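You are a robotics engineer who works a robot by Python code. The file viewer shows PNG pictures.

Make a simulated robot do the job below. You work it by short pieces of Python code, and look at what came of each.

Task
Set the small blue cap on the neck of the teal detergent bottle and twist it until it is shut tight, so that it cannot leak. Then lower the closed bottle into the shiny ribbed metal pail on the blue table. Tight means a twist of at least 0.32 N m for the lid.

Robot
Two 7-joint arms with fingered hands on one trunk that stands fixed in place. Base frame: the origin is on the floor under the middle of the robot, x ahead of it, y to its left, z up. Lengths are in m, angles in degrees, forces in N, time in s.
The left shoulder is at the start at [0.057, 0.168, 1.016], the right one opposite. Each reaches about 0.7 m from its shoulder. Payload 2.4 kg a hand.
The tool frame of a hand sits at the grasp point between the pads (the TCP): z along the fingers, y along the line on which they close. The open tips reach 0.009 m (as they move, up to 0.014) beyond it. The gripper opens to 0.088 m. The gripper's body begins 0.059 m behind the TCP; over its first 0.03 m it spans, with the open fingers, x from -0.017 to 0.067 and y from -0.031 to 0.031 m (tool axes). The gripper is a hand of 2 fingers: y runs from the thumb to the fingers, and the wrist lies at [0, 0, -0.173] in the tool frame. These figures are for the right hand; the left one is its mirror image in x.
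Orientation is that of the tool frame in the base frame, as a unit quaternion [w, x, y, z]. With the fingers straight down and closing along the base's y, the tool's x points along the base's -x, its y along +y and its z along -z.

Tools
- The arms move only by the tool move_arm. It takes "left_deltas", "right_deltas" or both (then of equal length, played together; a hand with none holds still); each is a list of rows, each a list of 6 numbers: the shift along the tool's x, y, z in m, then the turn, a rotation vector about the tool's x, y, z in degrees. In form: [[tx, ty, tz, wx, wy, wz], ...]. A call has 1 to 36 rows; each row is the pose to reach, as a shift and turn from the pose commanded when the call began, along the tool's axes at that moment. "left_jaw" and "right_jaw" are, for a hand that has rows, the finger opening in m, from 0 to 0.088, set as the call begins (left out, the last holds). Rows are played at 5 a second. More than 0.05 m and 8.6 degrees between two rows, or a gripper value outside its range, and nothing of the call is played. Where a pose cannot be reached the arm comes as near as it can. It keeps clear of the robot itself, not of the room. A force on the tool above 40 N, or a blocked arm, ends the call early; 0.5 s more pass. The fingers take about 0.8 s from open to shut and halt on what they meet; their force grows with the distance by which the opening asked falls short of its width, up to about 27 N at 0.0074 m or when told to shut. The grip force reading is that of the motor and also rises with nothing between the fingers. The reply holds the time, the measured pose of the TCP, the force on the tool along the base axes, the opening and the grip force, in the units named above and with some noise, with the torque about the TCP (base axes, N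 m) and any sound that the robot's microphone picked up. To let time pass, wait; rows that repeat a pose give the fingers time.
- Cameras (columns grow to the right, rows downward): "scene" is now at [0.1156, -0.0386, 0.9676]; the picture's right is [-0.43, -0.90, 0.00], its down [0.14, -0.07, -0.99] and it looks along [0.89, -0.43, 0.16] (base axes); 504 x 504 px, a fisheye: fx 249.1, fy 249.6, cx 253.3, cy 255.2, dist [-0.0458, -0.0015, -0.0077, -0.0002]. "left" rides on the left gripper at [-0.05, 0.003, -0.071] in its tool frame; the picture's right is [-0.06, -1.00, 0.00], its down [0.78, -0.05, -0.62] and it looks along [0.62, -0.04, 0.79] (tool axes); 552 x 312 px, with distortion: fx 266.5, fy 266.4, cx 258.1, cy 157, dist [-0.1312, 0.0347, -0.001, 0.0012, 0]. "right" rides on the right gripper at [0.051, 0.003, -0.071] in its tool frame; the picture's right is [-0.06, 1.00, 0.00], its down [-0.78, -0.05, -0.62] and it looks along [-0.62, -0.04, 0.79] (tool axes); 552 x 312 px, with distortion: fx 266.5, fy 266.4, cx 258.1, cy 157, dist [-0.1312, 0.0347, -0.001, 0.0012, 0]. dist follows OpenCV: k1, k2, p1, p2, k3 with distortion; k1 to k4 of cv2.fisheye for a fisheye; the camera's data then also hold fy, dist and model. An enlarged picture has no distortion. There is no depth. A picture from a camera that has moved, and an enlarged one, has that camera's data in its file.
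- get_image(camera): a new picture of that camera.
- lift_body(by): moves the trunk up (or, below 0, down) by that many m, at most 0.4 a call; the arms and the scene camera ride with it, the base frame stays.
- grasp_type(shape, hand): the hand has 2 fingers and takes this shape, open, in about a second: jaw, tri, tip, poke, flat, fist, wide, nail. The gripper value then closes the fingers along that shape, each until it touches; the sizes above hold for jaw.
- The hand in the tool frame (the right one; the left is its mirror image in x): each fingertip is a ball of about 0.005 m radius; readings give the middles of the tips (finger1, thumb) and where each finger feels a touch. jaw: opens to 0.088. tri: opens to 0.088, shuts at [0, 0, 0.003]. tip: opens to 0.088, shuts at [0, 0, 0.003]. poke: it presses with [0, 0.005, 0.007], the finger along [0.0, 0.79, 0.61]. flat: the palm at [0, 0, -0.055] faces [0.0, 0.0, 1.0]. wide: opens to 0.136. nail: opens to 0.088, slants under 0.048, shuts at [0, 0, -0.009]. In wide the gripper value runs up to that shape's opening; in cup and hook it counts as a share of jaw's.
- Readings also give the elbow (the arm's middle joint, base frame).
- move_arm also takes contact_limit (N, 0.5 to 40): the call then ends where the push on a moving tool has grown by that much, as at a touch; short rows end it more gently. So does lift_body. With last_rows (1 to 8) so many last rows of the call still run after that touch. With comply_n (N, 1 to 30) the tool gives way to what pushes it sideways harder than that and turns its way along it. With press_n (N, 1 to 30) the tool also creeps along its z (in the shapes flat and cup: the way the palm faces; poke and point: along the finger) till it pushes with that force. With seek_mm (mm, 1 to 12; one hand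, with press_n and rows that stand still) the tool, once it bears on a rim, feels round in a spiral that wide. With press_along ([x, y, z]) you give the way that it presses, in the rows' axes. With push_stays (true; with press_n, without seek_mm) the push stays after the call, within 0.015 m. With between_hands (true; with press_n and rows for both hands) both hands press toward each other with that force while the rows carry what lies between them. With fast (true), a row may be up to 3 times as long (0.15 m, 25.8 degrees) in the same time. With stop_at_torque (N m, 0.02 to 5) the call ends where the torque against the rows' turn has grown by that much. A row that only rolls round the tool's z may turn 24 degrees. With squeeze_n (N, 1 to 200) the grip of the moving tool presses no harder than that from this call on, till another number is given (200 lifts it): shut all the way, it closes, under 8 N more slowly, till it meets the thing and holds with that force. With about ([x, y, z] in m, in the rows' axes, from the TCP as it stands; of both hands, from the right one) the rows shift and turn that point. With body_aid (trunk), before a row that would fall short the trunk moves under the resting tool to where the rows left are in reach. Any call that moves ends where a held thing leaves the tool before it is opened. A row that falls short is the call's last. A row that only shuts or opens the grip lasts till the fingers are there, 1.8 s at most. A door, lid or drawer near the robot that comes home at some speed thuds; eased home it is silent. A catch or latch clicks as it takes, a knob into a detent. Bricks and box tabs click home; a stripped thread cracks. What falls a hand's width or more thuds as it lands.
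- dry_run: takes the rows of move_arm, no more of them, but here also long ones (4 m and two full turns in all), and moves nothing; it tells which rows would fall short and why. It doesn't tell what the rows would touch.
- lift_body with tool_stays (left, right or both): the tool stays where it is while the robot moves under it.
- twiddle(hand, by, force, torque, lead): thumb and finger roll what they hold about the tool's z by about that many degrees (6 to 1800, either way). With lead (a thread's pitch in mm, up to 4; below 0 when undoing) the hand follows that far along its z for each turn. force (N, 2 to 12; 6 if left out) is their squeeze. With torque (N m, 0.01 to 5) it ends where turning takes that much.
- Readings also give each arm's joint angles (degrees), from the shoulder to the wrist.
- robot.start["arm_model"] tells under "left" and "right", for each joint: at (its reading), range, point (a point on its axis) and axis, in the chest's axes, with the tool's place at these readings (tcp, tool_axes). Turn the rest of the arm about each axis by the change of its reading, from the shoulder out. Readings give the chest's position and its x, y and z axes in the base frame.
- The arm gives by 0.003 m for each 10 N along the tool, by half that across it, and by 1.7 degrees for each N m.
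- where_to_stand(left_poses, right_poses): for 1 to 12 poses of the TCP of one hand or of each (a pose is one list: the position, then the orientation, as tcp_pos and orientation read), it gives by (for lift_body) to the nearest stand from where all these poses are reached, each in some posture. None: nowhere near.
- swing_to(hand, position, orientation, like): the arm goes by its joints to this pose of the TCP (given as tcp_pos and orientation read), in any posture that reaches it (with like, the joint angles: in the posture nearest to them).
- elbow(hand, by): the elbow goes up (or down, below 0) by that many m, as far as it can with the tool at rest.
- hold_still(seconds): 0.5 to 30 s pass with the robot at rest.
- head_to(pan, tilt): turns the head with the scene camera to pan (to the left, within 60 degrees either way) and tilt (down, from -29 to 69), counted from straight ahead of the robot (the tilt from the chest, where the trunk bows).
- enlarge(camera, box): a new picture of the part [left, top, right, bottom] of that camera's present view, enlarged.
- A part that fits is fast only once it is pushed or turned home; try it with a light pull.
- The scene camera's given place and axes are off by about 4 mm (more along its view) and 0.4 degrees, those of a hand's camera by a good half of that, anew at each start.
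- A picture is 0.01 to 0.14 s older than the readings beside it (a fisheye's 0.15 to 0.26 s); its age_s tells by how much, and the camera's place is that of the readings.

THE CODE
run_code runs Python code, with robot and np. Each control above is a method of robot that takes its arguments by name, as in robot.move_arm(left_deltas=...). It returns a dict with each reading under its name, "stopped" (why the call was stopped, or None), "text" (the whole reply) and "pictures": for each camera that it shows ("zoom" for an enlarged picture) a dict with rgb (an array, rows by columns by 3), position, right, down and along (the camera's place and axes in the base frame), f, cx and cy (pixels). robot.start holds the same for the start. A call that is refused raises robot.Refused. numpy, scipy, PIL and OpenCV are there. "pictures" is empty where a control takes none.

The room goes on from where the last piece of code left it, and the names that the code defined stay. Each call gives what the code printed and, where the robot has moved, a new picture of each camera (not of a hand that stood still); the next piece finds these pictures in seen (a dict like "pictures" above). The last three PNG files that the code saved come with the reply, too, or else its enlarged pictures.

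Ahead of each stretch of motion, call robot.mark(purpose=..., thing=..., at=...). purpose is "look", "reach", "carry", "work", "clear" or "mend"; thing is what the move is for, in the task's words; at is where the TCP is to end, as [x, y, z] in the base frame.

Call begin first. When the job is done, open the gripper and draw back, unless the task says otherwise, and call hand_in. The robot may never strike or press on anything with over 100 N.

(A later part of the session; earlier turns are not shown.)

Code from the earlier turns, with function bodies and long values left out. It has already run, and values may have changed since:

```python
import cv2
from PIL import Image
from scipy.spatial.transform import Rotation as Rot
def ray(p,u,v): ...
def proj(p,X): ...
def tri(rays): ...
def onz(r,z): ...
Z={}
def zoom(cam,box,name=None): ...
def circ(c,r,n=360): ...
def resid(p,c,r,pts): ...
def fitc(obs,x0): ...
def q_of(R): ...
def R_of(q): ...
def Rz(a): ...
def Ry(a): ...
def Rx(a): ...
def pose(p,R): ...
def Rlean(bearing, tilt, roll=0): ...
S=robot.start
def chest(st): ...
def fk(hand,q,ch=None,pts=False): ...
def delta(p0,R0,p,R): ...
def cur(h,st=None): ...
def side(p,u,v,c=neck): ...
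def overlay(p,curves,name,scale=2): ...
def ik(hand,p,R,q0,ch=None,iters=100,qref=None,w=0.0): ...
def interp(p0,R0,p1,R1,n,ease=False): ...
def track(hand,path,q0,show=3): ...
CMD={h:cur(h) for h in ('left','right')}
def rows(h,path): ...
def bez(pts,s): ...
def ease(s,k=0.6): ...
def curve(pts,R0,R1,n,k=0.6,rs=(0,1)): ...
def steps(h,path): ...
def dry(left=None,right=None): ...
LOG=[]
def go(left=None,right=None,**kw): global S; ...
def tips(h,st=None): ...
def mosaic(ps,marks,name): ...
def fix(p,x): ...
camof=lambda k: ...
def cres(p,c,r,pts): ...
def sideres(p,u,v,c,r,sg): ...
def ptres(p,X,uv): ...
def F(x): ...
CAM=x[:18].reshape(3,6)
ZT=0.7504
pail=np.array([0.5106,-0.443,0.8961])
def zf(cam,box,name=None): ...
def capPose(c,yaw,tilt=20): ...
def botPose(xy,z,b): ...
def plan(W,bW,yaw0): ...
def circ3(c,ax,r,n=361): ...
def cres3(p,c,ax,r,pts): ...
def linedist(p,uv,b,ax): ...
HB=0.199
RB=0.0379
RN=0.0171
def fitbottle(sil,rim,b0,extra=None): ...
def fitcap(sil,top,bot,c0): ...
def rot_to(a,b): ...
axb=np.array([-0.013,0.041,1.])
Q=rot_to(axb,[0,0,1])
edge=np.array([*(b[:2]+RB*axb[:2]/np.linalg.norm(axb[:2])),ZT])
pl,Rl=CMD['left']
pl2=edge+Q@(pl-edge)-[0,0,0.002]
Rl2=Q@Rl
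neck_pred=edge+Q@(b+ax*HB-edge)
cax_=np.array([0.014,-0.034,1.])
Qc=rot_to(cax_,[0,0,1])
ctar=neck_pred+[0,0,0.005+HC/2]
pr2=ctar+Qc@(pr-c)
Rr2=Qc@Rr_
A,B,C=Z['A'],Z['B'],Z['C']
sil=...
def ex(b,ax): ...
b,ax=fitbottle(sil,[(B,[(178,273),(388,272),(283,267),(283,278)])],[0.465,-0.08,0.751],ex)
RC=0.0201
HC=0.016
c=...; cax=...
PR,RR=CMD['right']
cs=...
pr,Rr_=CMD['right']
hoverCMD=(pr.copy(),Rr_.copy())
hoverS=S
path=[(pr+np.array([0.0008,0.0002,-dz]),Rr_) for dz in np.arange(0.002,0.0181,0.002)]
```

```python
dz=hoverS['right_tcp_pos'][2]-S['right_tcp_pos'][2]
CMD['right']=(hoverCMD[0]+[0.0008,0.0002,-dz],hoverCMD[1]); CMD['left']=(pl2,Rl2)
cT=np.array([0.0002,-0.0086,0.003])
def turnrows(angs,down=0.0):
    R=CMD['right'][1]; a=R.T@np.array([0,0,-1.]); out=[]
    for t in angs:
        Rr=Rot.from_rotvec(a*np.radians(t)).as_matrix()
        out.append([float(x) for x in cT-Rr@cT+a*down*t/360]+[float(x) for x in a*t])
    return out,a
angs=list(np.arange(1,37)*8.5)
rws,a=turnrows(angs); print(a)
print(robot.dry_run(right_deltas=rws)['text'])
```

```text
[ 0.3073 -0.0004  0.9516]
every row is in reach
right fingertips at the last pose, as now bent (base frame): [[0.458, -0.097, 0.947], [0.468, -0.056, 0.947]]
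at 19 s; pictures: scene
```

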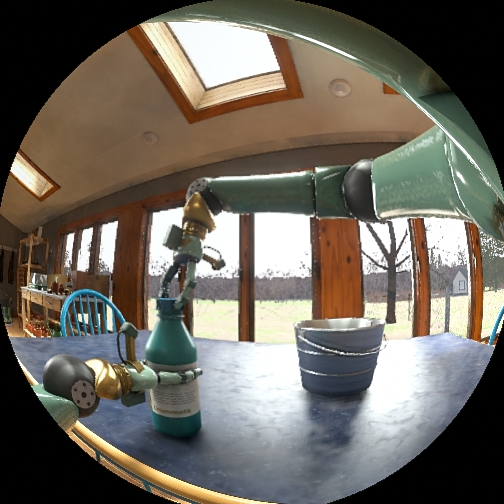

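```python
rws,a=turnrows(list(np.arange(1,36)*8.4))
S0=S; turn0=(CMD['right'][0].copy(),CMD['right'][1].copy())
robot.mark(purpose='work',thing='twist the small blue cap shut on the detergent bottle',at=[float(x) for x in CMD['right'][0]])
r=robot.move_arm(right_deltas=rws,press_n=3,press_along=[float(x) for x in a],stop_at_torque=0.2); S=r; LOG.append(r); print(r['text'])
def turned(S0,S1):
    R=R_of(S1['right_orientation'])@R_of(S0['right_orientation']).T; return (-np.degrees(np.arctan2(R[1,0],R[0,0])))%360
print('turned',turned(S0,S))
b_=zf('scene',[145,277,191,323],'B'); c_=zf('right',[130,25,350,195],'C')
```

```text
clock: 25.9
left_tcp_pos: [0.4673, -0.0821, 0.8553]
left_orientation: [0.634, 0.298, 0.655, -0.282]
left_wrist_force: [0.7, -0.7, -0.3]
left_torque: [-0.01, 0.05, -0.02]
left_gripper_width: 0.0669
left_finger_force: 19.7
left_shape: jaw
left_fingertips: [[0.0001, 0.0383, 0.0039], [-0.0005, -0.038, 0.0031]]
left_touch: [[0.0002, 0.0373, 0.0018], [0.0002, -0.0371, -0.0041]]
left_joint angles: [29.8, 11.4, -37.6, 108.1, -148.3, 28.9, -97.3]
left_elbow: [0.1764, 0.2083, 0.7739]
right_tcp_pos: [0.4687, -0.0836, 0.9473]
right_orientation: [0.052, 0.94, 0.305, -0.147]
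right_wrist_force: [-0.7, -2.2, 1.0]
right_torque: [-0.02, -0.05, 0.04]
right_gripper_width: 0.0304
right_finger_force: 20.2
right_shape: jaw
right_fingertips: [[0.0001, 0.0131, 0.0029], [-0.0002, -0.0297, 0.0029]]
right_touch: [[0.0, 0.0115, 0.0032], [0.0002, -0.0286, 0.0024]]
right_joint angles: [123.0, 12.8, -114.4, 62.0, 121.3, -103.8, 97.3]
right_elbow: [0.3089, -0.2018, 1.1182]
right joints allow a turn about the tool's z of: [80.0, -270.0]
trunk travel left (down, up): [-0.248, 0.602]
chest position: [0.0416, -0.0007, 1.0186]
chest axes: [[0.9883, 0.0, -0.1527], [0.0, 1.0, 0.0001], [0.1527, -0.0001, 0.9883]]
head pan, tilt: [-25.7, -9.4]
stopped in row 32 (right hand): the torque grew by the amount asked; the commanded pose is now the measured one
turned 257.0270129797348
None 7.55 times; it has an f, cx and cy of its own 1880.2 949.0 -117.2 (504, 504, 3)
None 1.75 times; it has an f, cx and cy of its own 465.9 311.3 245.5 (315, 552, 3)
at 26 s; pictures: scene, right, left, 135_zoom.png, 136_zoom.png
```

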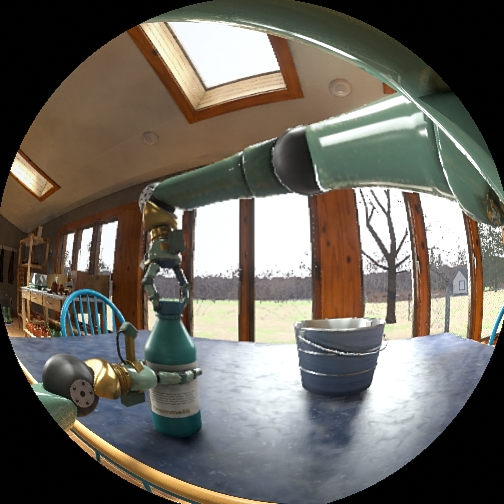

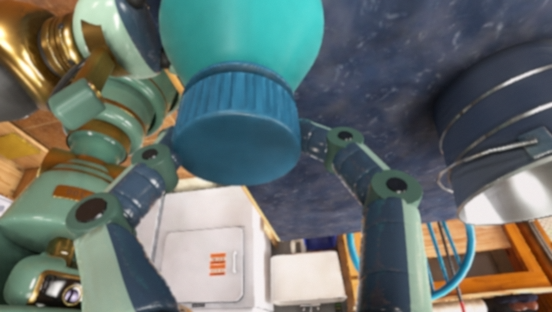

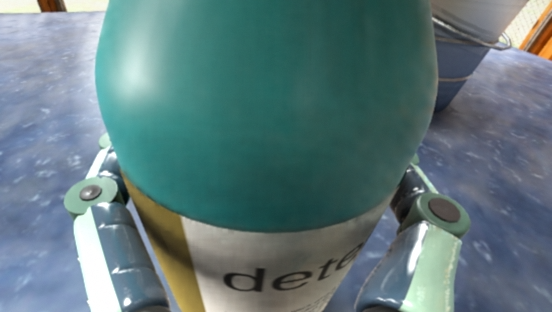

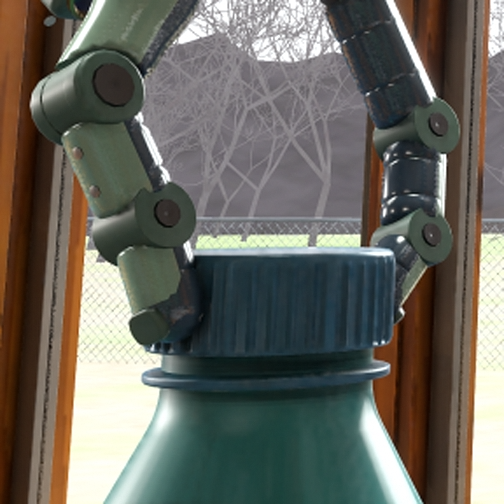

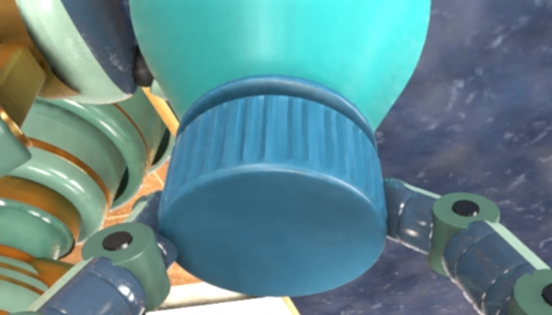

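```python
CMD['right']=cur('right'); S2=S; Lbefore=seen['left']['rgb'].copy(); Cbefore=Z['C']['rgb'].copy()
rws,a=turnrows(list(np.arange(1,29)*1.6))
d=robot.dry_run(right_deltas=rws); print(d['text'])
robot.mark(purpose='work',thing='twist the small blue cap tight',at=[float(x) for x in CMD['right'][0]])
r=robot.move_arm(right_deltas=rws,press_n=3,press_along=[float(x) for x in a],stop_at_torque=0.40); S=r; LOG.append(r); print(r['text'])
print('turned',turned(S2,S),'total',turned(S0,S))
b_=zf('scene',[145,277,191,323],'B'); c_=zf('right',[130,25,350,195],'C')
```

```text
every row is in reach
right fingertips at the last pose, as now bent (base frame): [[0.458, -0.098, 0.944], [0.465, -0.056, 0.943]]
clock: 30.9
left_tcp_pos: [0.4673, -0.0811, 0.8549]
left_orientation: [0.63, 0.306, 0.653, -0.287]
left_wrist_force: [-0.1, -0.1, -2.0]
left_torque: [0.03, 0.01, -0.36]
left_gripper_width: 0.0669
left_finger_force: 20.2
left_shape: jaw
left_fingertips: [[0.0001, 0.0383, 0.0039], [-0.0005, -0.038, 0.0031]]
left_touch: [[0.0001, 0.037, 0.0011], [0.0001, -0.0373, -0.0052]]
left_joint angles: [30.8, 12.6, -38.5, 107.8, -146.3, 28.3, -97.7]
left_elbow: [0.176, 0.2112, 0.7759]
right_tcp_pos: [0.4647, -0.0843, 0.9466]
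right_orientation: [0.03, 0.971, 0.177, -0.155]
right_wrist_force: [0.6, -1.5, 1.3]
right_torque: [-0.02, 0.0, 0.38]
right_gripper_width: 0.0318
right_finger_force: 20.1
right_shape: jaw
right_fingertips: [[0.0001, 0.0131, 0.0029], [-0.0002, -0.0297, 0.0029]]
right_touch: [[-0.0002, 0.0111, 0.0032], [0.0, -0.0271, 0.002]]
right_joint angles: [122.5, 14.6, -114.0, 61.7, 124.7, -103.5, 111.2]
right_elbow: [0.3062, -0.2116, 1.1152]
right joints allow a turn about the tool's z of: [70.0, -280.0]
trunk travel left (down, up): [-0.248, 0.602]
chest position: [0.0418, -0.0007, 1.0186]
chest axes: [[0.9882, 0.0001, -0.1529], [-0.0001, 1.0, 0.0001], [0.1529, -0.0001, 0.9882]]
head pan, tilt: [-25.7, -9.4]
stopped in row 11 (right hand): the torque grew by the amount asked; the commanded pose is now the measured one
turned 15.334716985042782 total 272.3602784764247
None 7.55 times; it has an f, cx and cy of its own 1880.2 949.0 -117.2 (504, 504, 3)
None 1.75 times; it has an f, cx and cy of its own 465.9 311.3 245.5 (315, 552, 3)
at 31 s; pictures: scene, right, 140_zoom.png, 141_zoom.png
```

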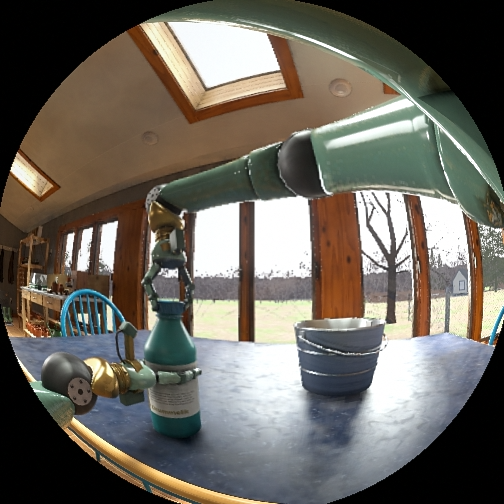

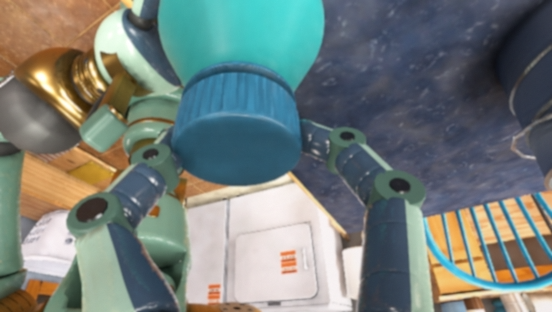

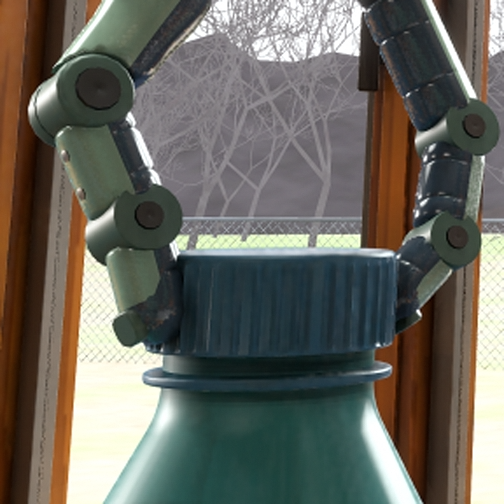

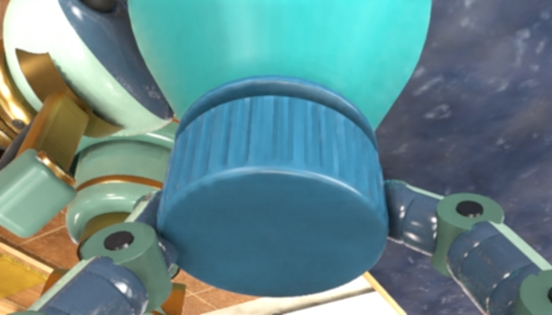

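```python
g=robot.get_image(camera='left'); print(g.keys()); print(g['text'])
Image.fromarray(np.concatenate([Lbefore,g['pictures']['left']['rgb']],0)).save('a.png')
Image.fromarray(np.concatenate([Cbefore,Z['C']['rgb']],0)).save('b.png')
p=zf('scene',[125,280,225,445],'A'); Image.fromarray(cv2.resize(p['rgb'],None,fx=2,fy=2,interpolation=cv2.INTER_CUBIC)).save('c.png')
```

```text
dict_keys(['stopped', 'text', 'taken', 'pictures'])
taken
None 1.84 times; it has an f, cx and cy of its own 457.7 464.3 -46.2 (504, 504, 3)
at 31 s; pictures: a.png, b.png, c.png
```

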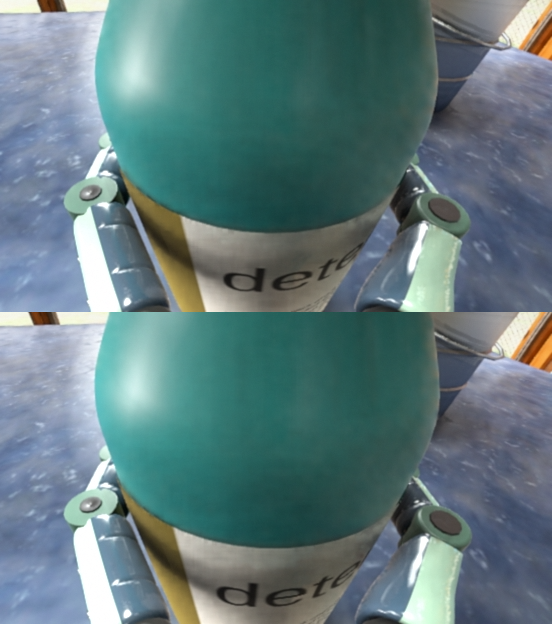

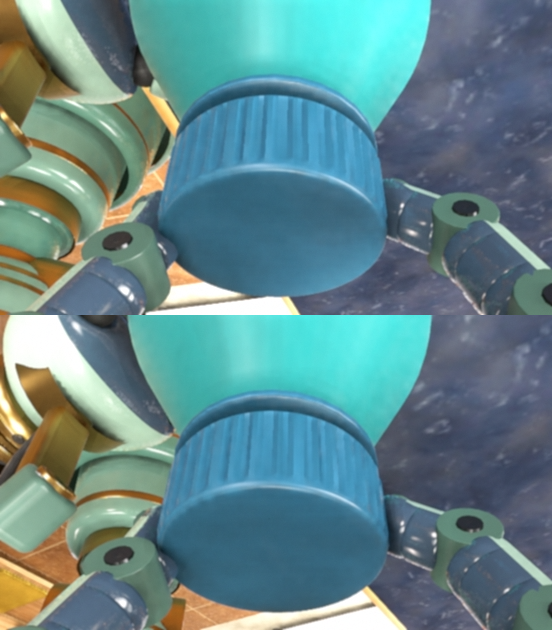

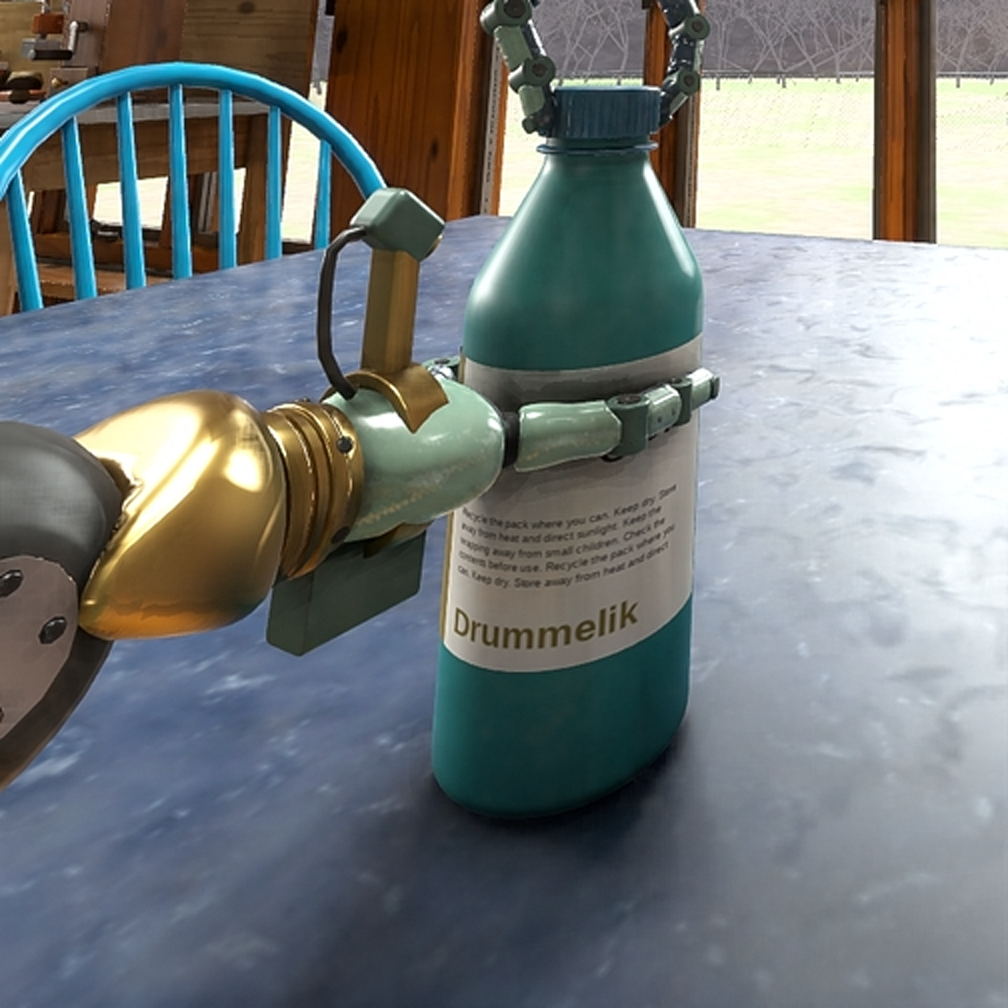

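```python
CMD['right']=cur('right'); S3=S
rws,a=turnrows([1,2,3])
robot.mark(purpose='work',thing='twist the small blue cap tight',at=[float(x) for x in CMD['right'][0]])
r=robot.move_arm(right_deltas=rws); S=r; LOG.append(r); print(r['text'])
p0,R0=CMD['right']; CMD['right']=(p0+R0@np.array(rws[-1][:3]),R0@Rot.from_rotvec(rws[-1][3:],degrees=True).as_matrix())
print('turned',turned(S3,S),'total',turned(S0,S))
b_=zf('scene',[145,277,191,323],'B')
```

```text
clock: 31.8
left_tcp_pos: [0.4676, -0.0814, 0.8548]
left_orientation: [0.63, 0.306, 0.653, -0.29]
left_wrist_force: [1.8, 0.3, -2.5]
left_torque: [-0.03, 0.08, -0.45]
left_gripper_width: 0.0671
left_finger_force: 20.0
left_shape: jaw
left_fingertips: [[0.0001, 0.0383, 0.0039], [0.0003, -0.0373, 0.0029]]
left_touch: [[-0.0003, 0.0357, 0.0], [0.0007, -0.036, -0.0074]]
left_joint angles: [31.0, 12.7, -38.6, 107.7, -145.9, 28.2, -97.7]
left_elbow: [0.1825, 0.2098, 0.7775]
right_tcp_pos: [0.4655, -0.0842, 0.9482]
right_orientation: [0.026, 0.976, 0.149, -0.156]
right_wrist_force: [-1.4, 0.4, -0.6]
right_torque: [0.03, -0.02, 0.45]
right_gripper_width: 0.0318
right_finger_force: 20.0
right_shape: jaw
right_fingertips: [[0.0001, 0.0131, 0.0029], [-0.0002, -0.0297, 0.0029]]
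right_touch: [[0.0003, 0.0113, 0.0033], [-0.0008, -0.0278, 0.0019]]
right_joint angles: [122.3, 14.7, -114.0, 61.1, 125.3, -103.4, 113.9]
right_elbow: [0.3066, -0.2145, 1.1118]
right joints allow a turn about the tool's z of: [70.0, -290.0]
trunk travel left (down, up): [-0.248, 0.602]
chest position: [0.0418, -0.0008, 1.0186]
chest axes: [[0.9882, 0.0, -0.1528], [0.0, 1.0, 0.0002], [0.1528, -0.0002, 0.9882]]
head pan, tilt: [-25.7, -9.4]
turned 3.2937078612959043 total 275.6539690523309
None 7.55 times; it has an f, cx and cy of its own 1880.2 949.0 -117.2 (504, 504, 3)
at 32 s; pictures: scene, right, left, 146_zoom.png
```

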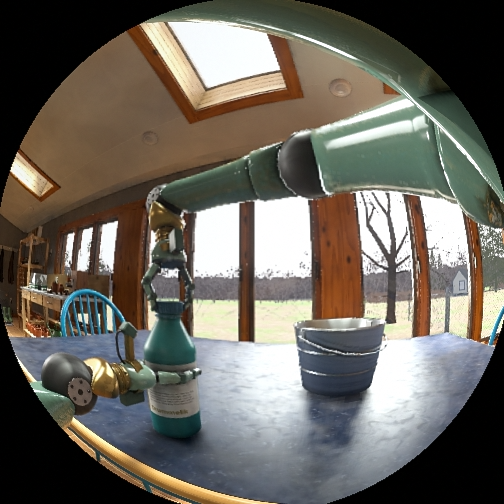

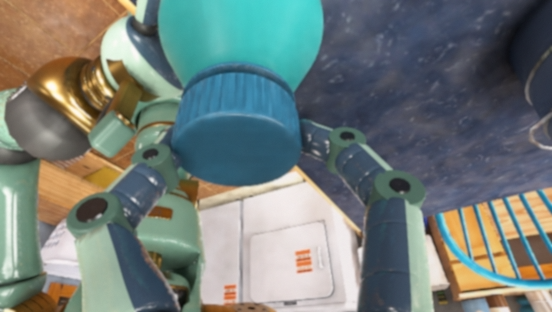

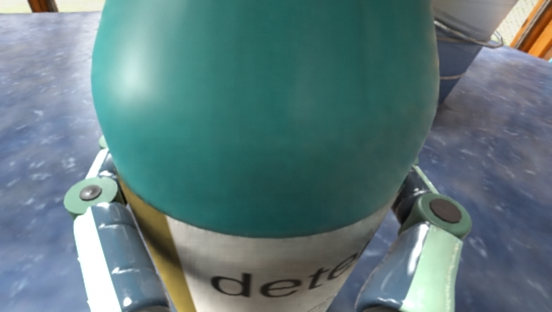

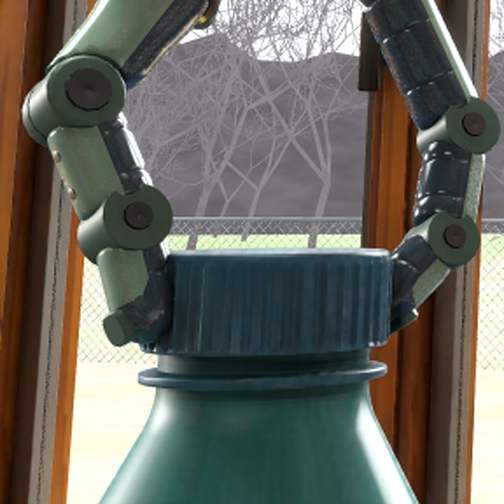

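```python
pr,Rr_=CMD['right']; C0=pr+Rr_@cT; yawN=np.degrees(np.arctan2(Rr_[1,2],Rr_[0,2])); print(C0,yawN,np.degrees(np.arccos(-Rr_[2,2])))
sh=np.array([0.058,-0.168]); u=(pail[:2]-sh)/np.linalg.norm(pail[:2]-sh); yawP=np.degrees(np.arctan2(u[1],u[0])); print(yawP)
def carry(off,zin,nr=24,wait=4):
    E=np.array([*(pail[:2]-off*u),zin]); out=[CMD['right']]*wait
    for i in range(1,nr+1):
        s=i/nr; c=bez([C0,C0+[0,0,0.09],[0.455,-0.14,zin+0.02],[0.445,-0.30,zin+0.015],E],ease(s,0.85))
        R=Rz((yawP-yawN)*ease(min(1,s/0.85),0.45))@Rr_
        out.append((c-R@cT,R))
    return out,E
Rr,E=carry(0.035,1.112)
pl,Rl=CMD['left']; back=pl-0.10*Rl[:,2]
L=[(pl,Rl)]+interp(pl,Rl,back,Rl,7,True); L+=[L[-1]]*(len(Rr)-len(L))
for p,R in Rr:
    c=p+R@cT; print(c,'bottom',round(c[2]-0.197,3),'from pail axis',round(np.linalg.norm(c[:2]-pail[:2]),3))
RE=Rr[-1][1]; Fin=np.array([*pail[:2],0.95])
down=[(c-RE@cT,RE) for c,_ in curve([E,E+[0.005*u[0],0.005*u[1],-0.05],Fin+[0,0,0.06],Fin],RE,RE,8)]
dry(L,Rr); dry(L+[L[-1]]*8,Rr+down)
```

```text
[ 0.461  -0.0765  0.9437] -161.71512995643914 18.175624162853403
-31.282887755018763
[ 0.461  -0.0765  0.9437] bottom 0.747 from pail axis 0.37
[ 0.461  -0.0765  0.9437] bottom 0.747 from pail axis 0.37
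[ 0.461  -0.0765  0.9437] bottom 0.747 from pail axis 0.37
[ 0.461  -0.0765  0.9437] bottom 0.747 from pail axis 0.37
[ 0.461  -0.0766  0.9475] bottom 0.75 from pail axis 0.37
[ 0.4609 -0.0769  0.9542] bottom 0.757 from pail axis 0.369
[ 0.4609 -0.0777  0.9636] bottom 0.767 from pail axis 0.369
[ 0.4607 -0.0796  0.9754] bottom 0.778 from pail axis 0.367
[ 0.4604 -0.0829  0.9892] bottom 0.792 from pail axis 0.364
[ 0.46   -0.0881  1.0044] bottom 0.807 from pail axis 0.358
[ 0.4594 -0.0957  1.0205] bottom 0.824 from pail axis 0.351
[ 0.4588 -0.1061  1.0369] bottom 0.84 from pail axis 0.341
[ 0.458  -0.1195  1.053 ] bottom 0.856 from pail axis 0.328
[ 0.4572 -0.136   1.068 ] bottom 0.871 from pail axis 0.312
[ 0.4565 -0.1556  1.0815] bottom 0.885 from pail axis 0.292
[ 0.456  -0.178   1.0931] bottom 0.896 from pail axis 0.271
[ 0.4558 -0.2026  1.1026] bottom 0.906 from pail axis 0.247
[ 0.4561 -0.229   1.1097] bottom 0.913 from pail axis 0.221
[ 0.457  -0.2564  1.1146] bottom 0.918 from pail axis 0.194
[ 0.4585 -0.2839  1.1176] bottom 0.921 from pail axis 0.167
[ 0.4606 -0.3108  1.1188] bottom 0.922 from pail axis 0.141
[ 0.4634 -0.3361  1.1188] bottom 0.922 from pail axis 0.117
[ 0.4666 -0.3593  1.1179] bottom 0.921 from pail axis 0.095
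[ 0.4701 -0.3796  1.1166] bottom 0.92 from pail axis 0.075
[ 0.4736 -0.3967  1.1151] bottom 0.918 from pail axis 0.059
[ 0.4767 -0.4101  1.1137] bottom 0.917 from pail axis 0.047
[ 0.4792 -0.4195  1.1126] bottom 0.916 from pail axis 0.039
[ 0.4807 -0.4248  1.112 ] bottom 0.915 from pail axis 0.035
L steps (np.float64(0.0178), np.float64(0.0))
R steps (np.float64(0.0269), np.float64(7.83))
every row is in reach
left fingertips at the last pose, as now bent (base frame): [[0.432, 0.015, 0.86], [0.375, -0.034, 0.859]]
right fingertips at the last pose, as now bent (base frame): [[0.489, -0.407, 1.112], [0.466, -0.444, 1.111]]
L steps (np.float64(0.0178), np.float64(0.0))
R steps (np.float64(0.0271), np.float64(7.83))
every row is in reach
left fingertips at the last pose, as now bent (base frame): [[0.432, 0.015, 0.86], [0.375, -0.034, 0.859]]
right fingertips at the last pose, as now bent (base frame): [[0.519, -0.426, 0.95], [0.496, -0.462, 0.95]]
at 32 s; pictures: scene
```

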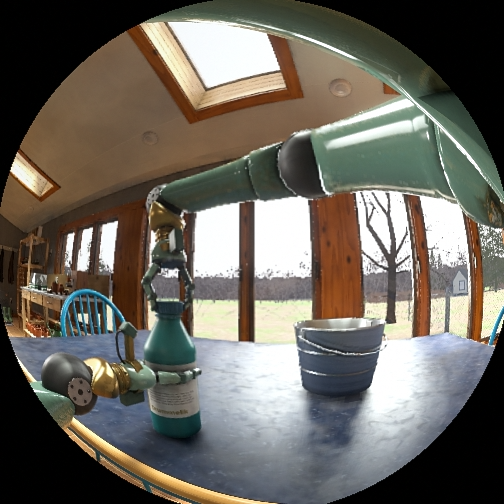

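```python
Rr,E=carry(0.035,1.115,wait=0)
L=[(pl,Rl)]+interp(pl,Rl,back,Rl,5,True)
d=dry(right=Rr)
robot.mark(purpose='clear',thing='teal detergent bottle (left hand lets go)',at=[float(x) for x in back])
r=go(left=L,left_jaw=0.088)
ok=r['stopped'] is None and r['left_gripper_width']>0.085 and 0.027<r['right_gripper_width']<0.034 and r['right_finger_force']>17 and 'fall short' not in d['text']
if ok:
    robot.mark(purpose='carry',thing='closed detergent bottle to the metal pail',at=[float(x) for x in Rr[-1][0]])
    r=go(right=Rr)
    a_=zf('scene',[270,170,410,410],'A')
```

```text
R steps (np.float64(0.0269), np.float64(7.83))
every row is in reach
right fingertips at the last pose, as now bent (base frame): [[0.489, -0.407, 1.115], [0.466, -0.444, 1.115]]
clock: 34.6
left_tcp_pos: [0.4008, -0.0069, 0.8579]
left_orientation: [0.633, 0.302, 0.654, -0.285]
left_wrist_force: [1.0, -0.5, -0.3]
left_torque: [0.02, 0.0, 0.02]
left_gripper_width: 0.0875
left_finger_force: 0.1
left_shape: jaw
left_fingertips: [[0.0004, 0.0483, 0.0023], [-0.0001, -0.0489, 0.0034]]
left_joint angles: [16.2, 28.3, -31.3, 128.4, -143.7, 28.3, -94.9]
left_elbow: [0.1123, 0.2835, 0.7784]
right_tcp_pos: [0.4653, -0.0833, 0.9466]
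right_orientation: [0.026, 0.976, 0.147, -0.156]
right_wrist_force: [-0.2, 1.4, 2.9]
right_torque: [-0.02, -0.01, -0.02]
right_gripper_width: 0.0317
right_finger_force: 8.8
right_shape: jaw
right_fingertips: [[-0.0007, 0.014, 0.0038], [-0.0002, -0.0297, 0.0029]]
right_touch: [[0.0006, 0.0112, 0.0042], [-0.0002, -0.0283, 0.0018]]
right_joint angles: [122.1, 14.4, -114.0, 60.5, 125.4, -103.6, 113.9]
right_elbow: [0.3098, -0.2096, 1.1161]
left joints allow a turn about the tool's z of: [100.0, -120.0]
trunk travel left (down, up): [-0.248, 0.602]
chest position: [0.041, 0.0012, 1.0195]
chest axes: [[0.9884, 0.0, -0.1521], [0.0, 1.0, -0.0004], [0.1521, 0.0004, 0.9884]]
head pan, tilt: [-25.7, -9.4]
at 35 s; pictures: scene, left
```

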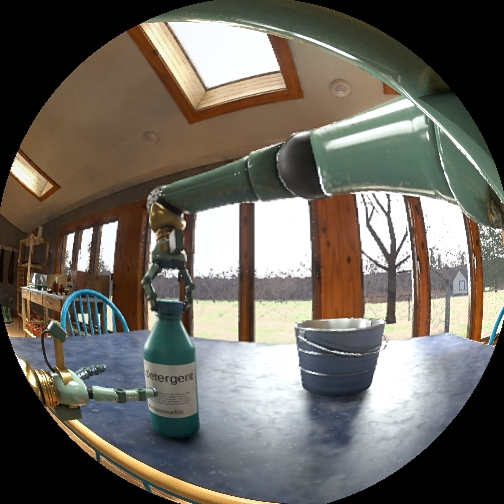

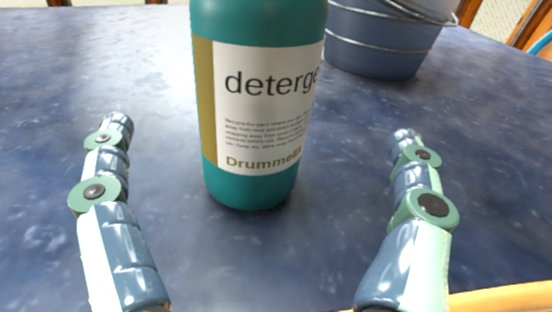

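```python
robot.mark(purpose='carry',thing='closed detergent bottle to the metal pail',at=[float(x) for x in Rr[-1][0]])
r=go(right=[CMD['right']],right_jaw=0.0,squeeze_n=22)
ok=r['stopped'] is None and 0.026<r['right_gripper_width']<0.034 and r['right_finger_force']>17
if ok:
    r=go(right=Rr)
    a_=zf('scene',[270,170,410,410],'A')
else:
    b_=zf('scene',[145,277,191,323],'B')
```

```text
clock: 34.9
left_tcp_pos: [0.4009, -0.0069, 0.858]
left_orientation: [0.632, 0.302, 0.654, -0.285]
left_wrist_force: [0.4, -0.2, -0.6]
left_mean force: [-0.12, 0.22, -0.25]
left_torque: [-0.03, -0.03, 0.01]
left_gripper_width: 0.0875
left_finger_force: 0.0
left_shape: jaw
left_fingertips: [[0.0004, 0.0483, 0.0023], [-0.0001, -0.0489, 0.0034]]
left_joint angles: [16.3, 28.3, -31.3, 128.4, -143.7, 28.3, -94.9]
left_elbow: [0.1123, 0.2835, 0.7784]
right_tcp_pos: [0.4653, -0.0833, 0.9465]
right_orientation: [0.026, 0.976, 0.147, -0.156]
right_wrist_force: [-0.6, -0.2, 1.7]
right_mean force: [0.02, 0.18, 1.42]
right_torque: [0.0, 0.0, -0.02]
right_gripper_width: 0.0318
right_finger_force: 10.0
right_shape: jaw
right_fingertips: [[-0.0007, 0.014, 0.0038], [-0.0002, -0.0297, 0.0029]]
right_touch: [[0.0004, 0.0113, 0.0031], [-0.0003, -0.0277, 0.0021]]
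right_joint angles: [122.1, 14.4, -114.0, 60.5, 125.4, -103.6, 113.9]
right_elbow: [0.3049, -0.2106, 1.1123]
right joints allow a turn about the tool's z of: [70.0, -290.0]
trunk travel left (down, up): [-0.248, 0.602]
chest position: [0.041, 0.0012, 1.0195]
chest axes: [[0.9884, 0.0, -0.1521], [0.0, 1.0, -0.0004], [0.1521, 0.0004, 0.9884]]
head pan, tilt: [-25.7, -9.4]
None 7.55 times; it has an f, cx and cy of its own 1880.2 949.0 -117.2 (504, 504, 3)
at 35 s; pictures: scene, 155_zoom.png
```

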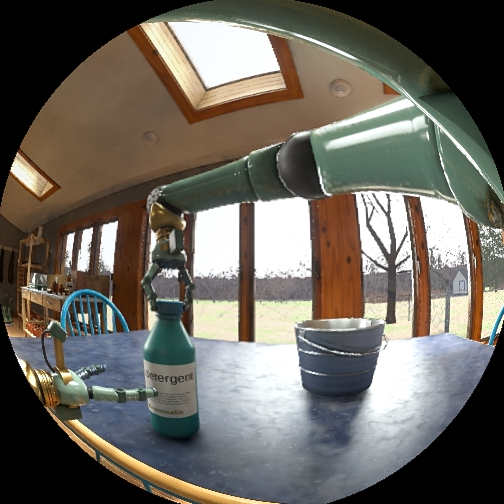

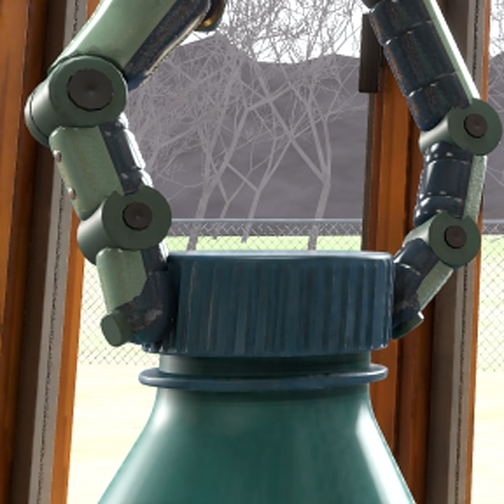

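```python
r=go(right=[CMD['right']],right_jaw=0.0,squeeze_n=45)
```

```text
clock: 35.3
left_tcp_pos: [0.4009, -0.007, 0.858]
left_orientation: [0.632, 0.302, 0.654, -0.284]
left_wrist_force: [-0.2, -0.1, 0.1]
left_mean force: [-0.24, -0.33, 0.09]
left_torque: [0.0, -0.04, 0.01]
left_gripper_width: 0.0875
left_finger_force: 0.1
left_shape: jaw
left_fingertips: [[0.0004, 0.0483, 0.0023], [-0.0001, -0.0489, 0.0034]]
left_joint angles: [16.3, 28.3, -31.3, 128.4, -143.7, 28.3, -94.9]
left_elbow: [0.1123, 0.2835, 0.7784]
right_tcp_pos: [0.4653, -0.0834, 0.9465]
right_orientation: [0.026, 0.976, 0.147, -0.156]
right_wrist_force: [0.6, 0.0, 1.0]
right_mean force: [-0.19, 0.42, 1.46]
right_torque: [0.02, 0.02, 0.0]
right_gripper_width: 0.0316
right_finger_force: 11.9
right_shape: jaw
right_fingertips: [[0.0006, 0.0134, 0.003], [-0.0002, -0.0297, 0.0029]]
right_touch: [[0.0, 0.011, 0.0032], [-0.0003, -0.0279, 0.0019]]
right_joint angles: [122.1, 14.4, -114.0, 60.5, 125.4, -103.6, 113.9]
right_elbow: [0.3049, -0.2106, 1.1123]
right joints allow a turn about the tool's z of: [70.0, -290.0]
trunk travel left (down, up): [-0.248, 0.602]
chest position: [0.041, 0.0012, 1.0195]
chest axes: [[0.9884, -0.0001, -0.1521], [0.0, 1.0, -0.0004], [0.1521, 0.0004, 0.9884]]
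head pan, tilt: [-25.7, -9.4]
at 35 s; pictures: scene
```

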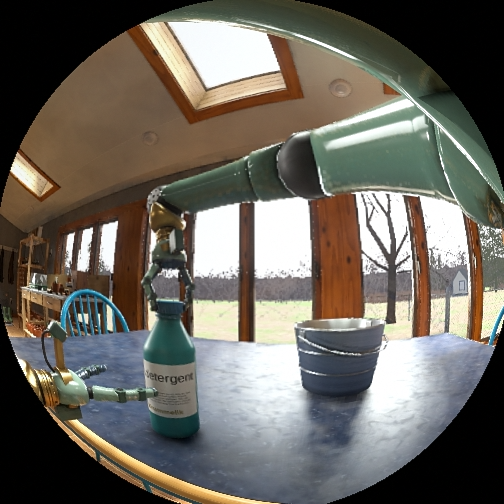

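```python
r=go(right=Rr[:2])
c_=zf('right',[130,25,350,195],'C'); b_=zf('scene',[145,270,191,316],'B')
tz=np.array(r['right_touch'])[:,2] if 'right_touch' in r else None
print(tz)
```

```text
clock: 36.2
left_tcp_pos: [0.4009, -0.0074, 0.8579]
left_orientation: [0.633, 0.301, 0.654, -0.284]
left_wrist_force: [0.1, -0.7, 0.3]
left_torque: [0.0, -0.01, 0.01]
left_gripper_width: 0.0875
left_finger_force: 0.0
left_shape: jaw
left_fingertips: [[0.0004, 0.0483, 0.0023], [-0.0001, -0.0489, 0.0034]]
left_joint angles: [16.2, 28.2, -31.3, 128.5, -143.8, 28.4, -94.9]
left_elbow: [0.1123, 0.2835, 0.7784]
right_tcp_pos: [0.4674, -0.0838, 0.9573]
right_orientation: [0.039, 0.962, 0.221, -0.155]
right_wrist_force: [0.1, 0.0, -3.9]
right_torque: [-0.01, 0.02, -0.01]
right_gripper_width: 0.0302
right_finger_force: 27.1
right_shape: jaw
right_fingertips: [[0.0006, 0.0134, 0.003], [0.0004, -0.0291, 0.0021]]
right_touch: [[0.0, 0.0118, 0.0037], [-0.0001, -0.0272, 0.0022]]
right_joint angles: [122.7, 13.2, -112.8, 59.3, 123.1, -106.2, 105.7]
right_elbow: [0.3101, -0.2055, 1.1188]
right joints allow a turn about the tool's z of: [80.0, -280.0]
trunk travel left (down, up): [-0.248, 0.602]
chest position: [0.0415, 0.0011, 1.0194]
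chest axes: [[0.9883, -0.0001, -0.1526], [0.0, 1.0, -0.0003], [0.1526, 0.0003, 0.9883]]
head pan, tilt: [-25.7, -9.4]
None 1.75 times; it has an f, cx and cy of its own 465.9 311.3 245.5 (315, 552, 3)
None 7.55 times; it has an f, cx and cy of its own 1880.2 945.9 -59.0 (504, 504, 3)
[0.0037 0.0022]
at 36 s; pictures: scene, right, 160_zoom.png, 161_zoom.png
```

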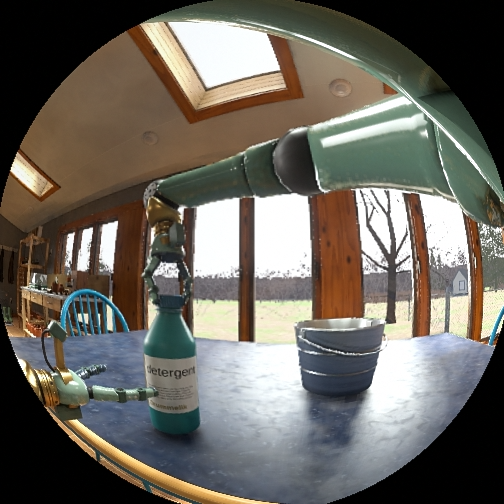

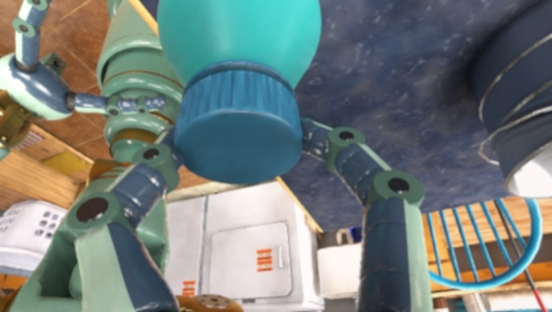

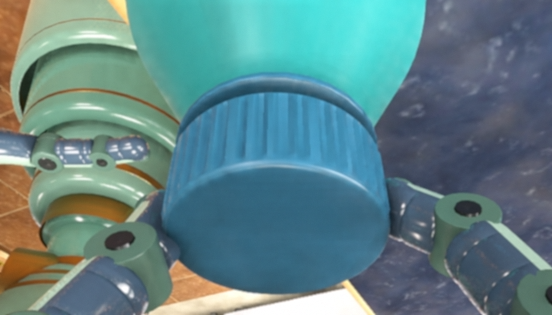

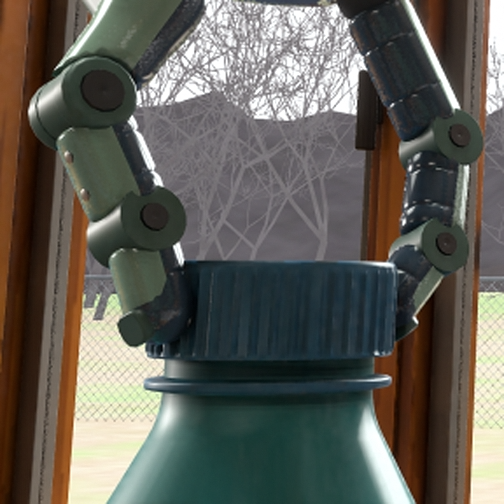

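```python
robot.mark(purpose='carry',thing='closed detergent bottle to the metal pail',at=[float(x) for x in Rr[-1][0]])
r=go(right=Rr[2:])
a_=zf('scene',[265,165,415,410],'A')
```

```text
clock: 41.4
left_tcp_pos: [0.4017, -0.0094, 0.8582]
left_orientation: [0.632, 0.302, 0.655, -0.284]
left_wrist_force: [0.7, 0.3, -0.3]
left_torque: [0.01, -0.01, -0.03]
left_gripper_width: 0.0875
left_finger_force: 0.1
left_shape: jaw
left_fingertips: [[0.0004, 0.0483, 0.0023], [-0.0001, -0.0489, 0.0034]]
left_joint angles: [16.3, 28.1, -31.3, 128.6, -143.8, 28.6, -94.8]
left_elbow: [0.1166, 0.2812, 0.7757]
right_tcp_pos: [0.4824, -0.4194, 1.1171]
right_orientation: [0.151, 0.278, 0.948, -0.041]
right_wrist_force: [-0.3, 0.1, -3.8]
right_torque: [0.05, -0.02, 0.0]
right_gripper_width: 0.0294
right_finger_force: 27.1
right_shape: jaw
right_fingertips: [[0.0006, 0.0138, 0.003], [0.0002, -0.0284, 0.0022]]
right_touch: [[0.0007, 0.0117, 0.0027], [-0.0001, -0.0266, 0.0012]]
right_joint angles: [142.4, 41.6, -115.3, 36.1, 97.3, -101.7, -68.8]
right_elbow: [0.2218, -0.3287, 1.1597]
right joints allow a turn about the tool's z of: [240.0, -100.0]
trunk travel left (down, up): [-0.248, 0.602]
chest position: [0.0401, -0.0007, 1.0182]
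chest axes: [[0.9882, 0.0002, -0.1529], [0.0, 1.0, 0.0011], [0.1529, -0.0011, 0.9882]]
head pan, tilt: [-25.7, -9.4]
None 1.43 times; it has an f, cx and cy of its own 355.4 66.5 165.8 (504, 504, 3)
at 42 s; pictures: scene, right, 164_zoom.png
```

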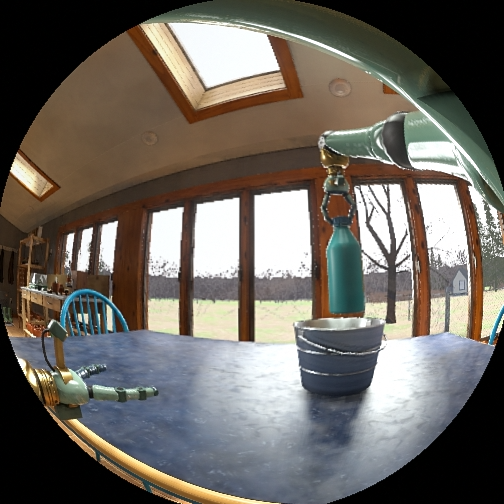

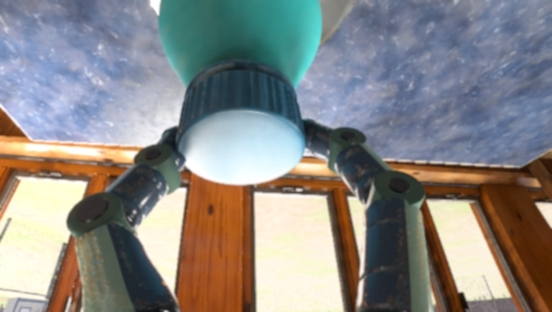

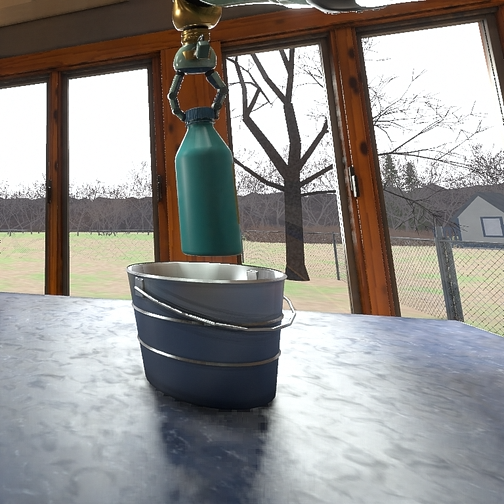

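```python
A=zf('scene',[280,190,400,400],'A'); C=zf('right',[120,0,380,195],'C'); 
gl=robot.get_image(camera='left')['pictures']['left']
pr,Rr_=CMD['right']; c=pr+Rr_@cT; print(c)
cs=[circ([c[0],c[1],c[2]-0.194],RB,60),circ([c[0],c[1],c[2]-0.07],RB,60),circ([c[0],c[1],c[2]+0.009],0.02,40),circ(pail,0.1065,100)]
overlay(A,cs,'a.png'); overlay(C,cs,'b.png')
B=zf('scene',[315,190,365,240],'B'); Image.fromarray(B['rgb']).save('c.png')
```

```text
None 1.80 times; it has an f, cx and cy of its own 447.2 42.8 139.9 (504, 504, 3)
None 1.50 times; it has an f, cx and cy of its own 400.1 290.5 255.0 (315, 552, 3)
[ 0.4807 -0.4248  1.115 ]
None 7.55 times; it has an f, cx and cy of its own 1880.2 -458.5 585.2 (504, 504, 3)
at 42 s; pictures: a.png, b.png, c.png
```

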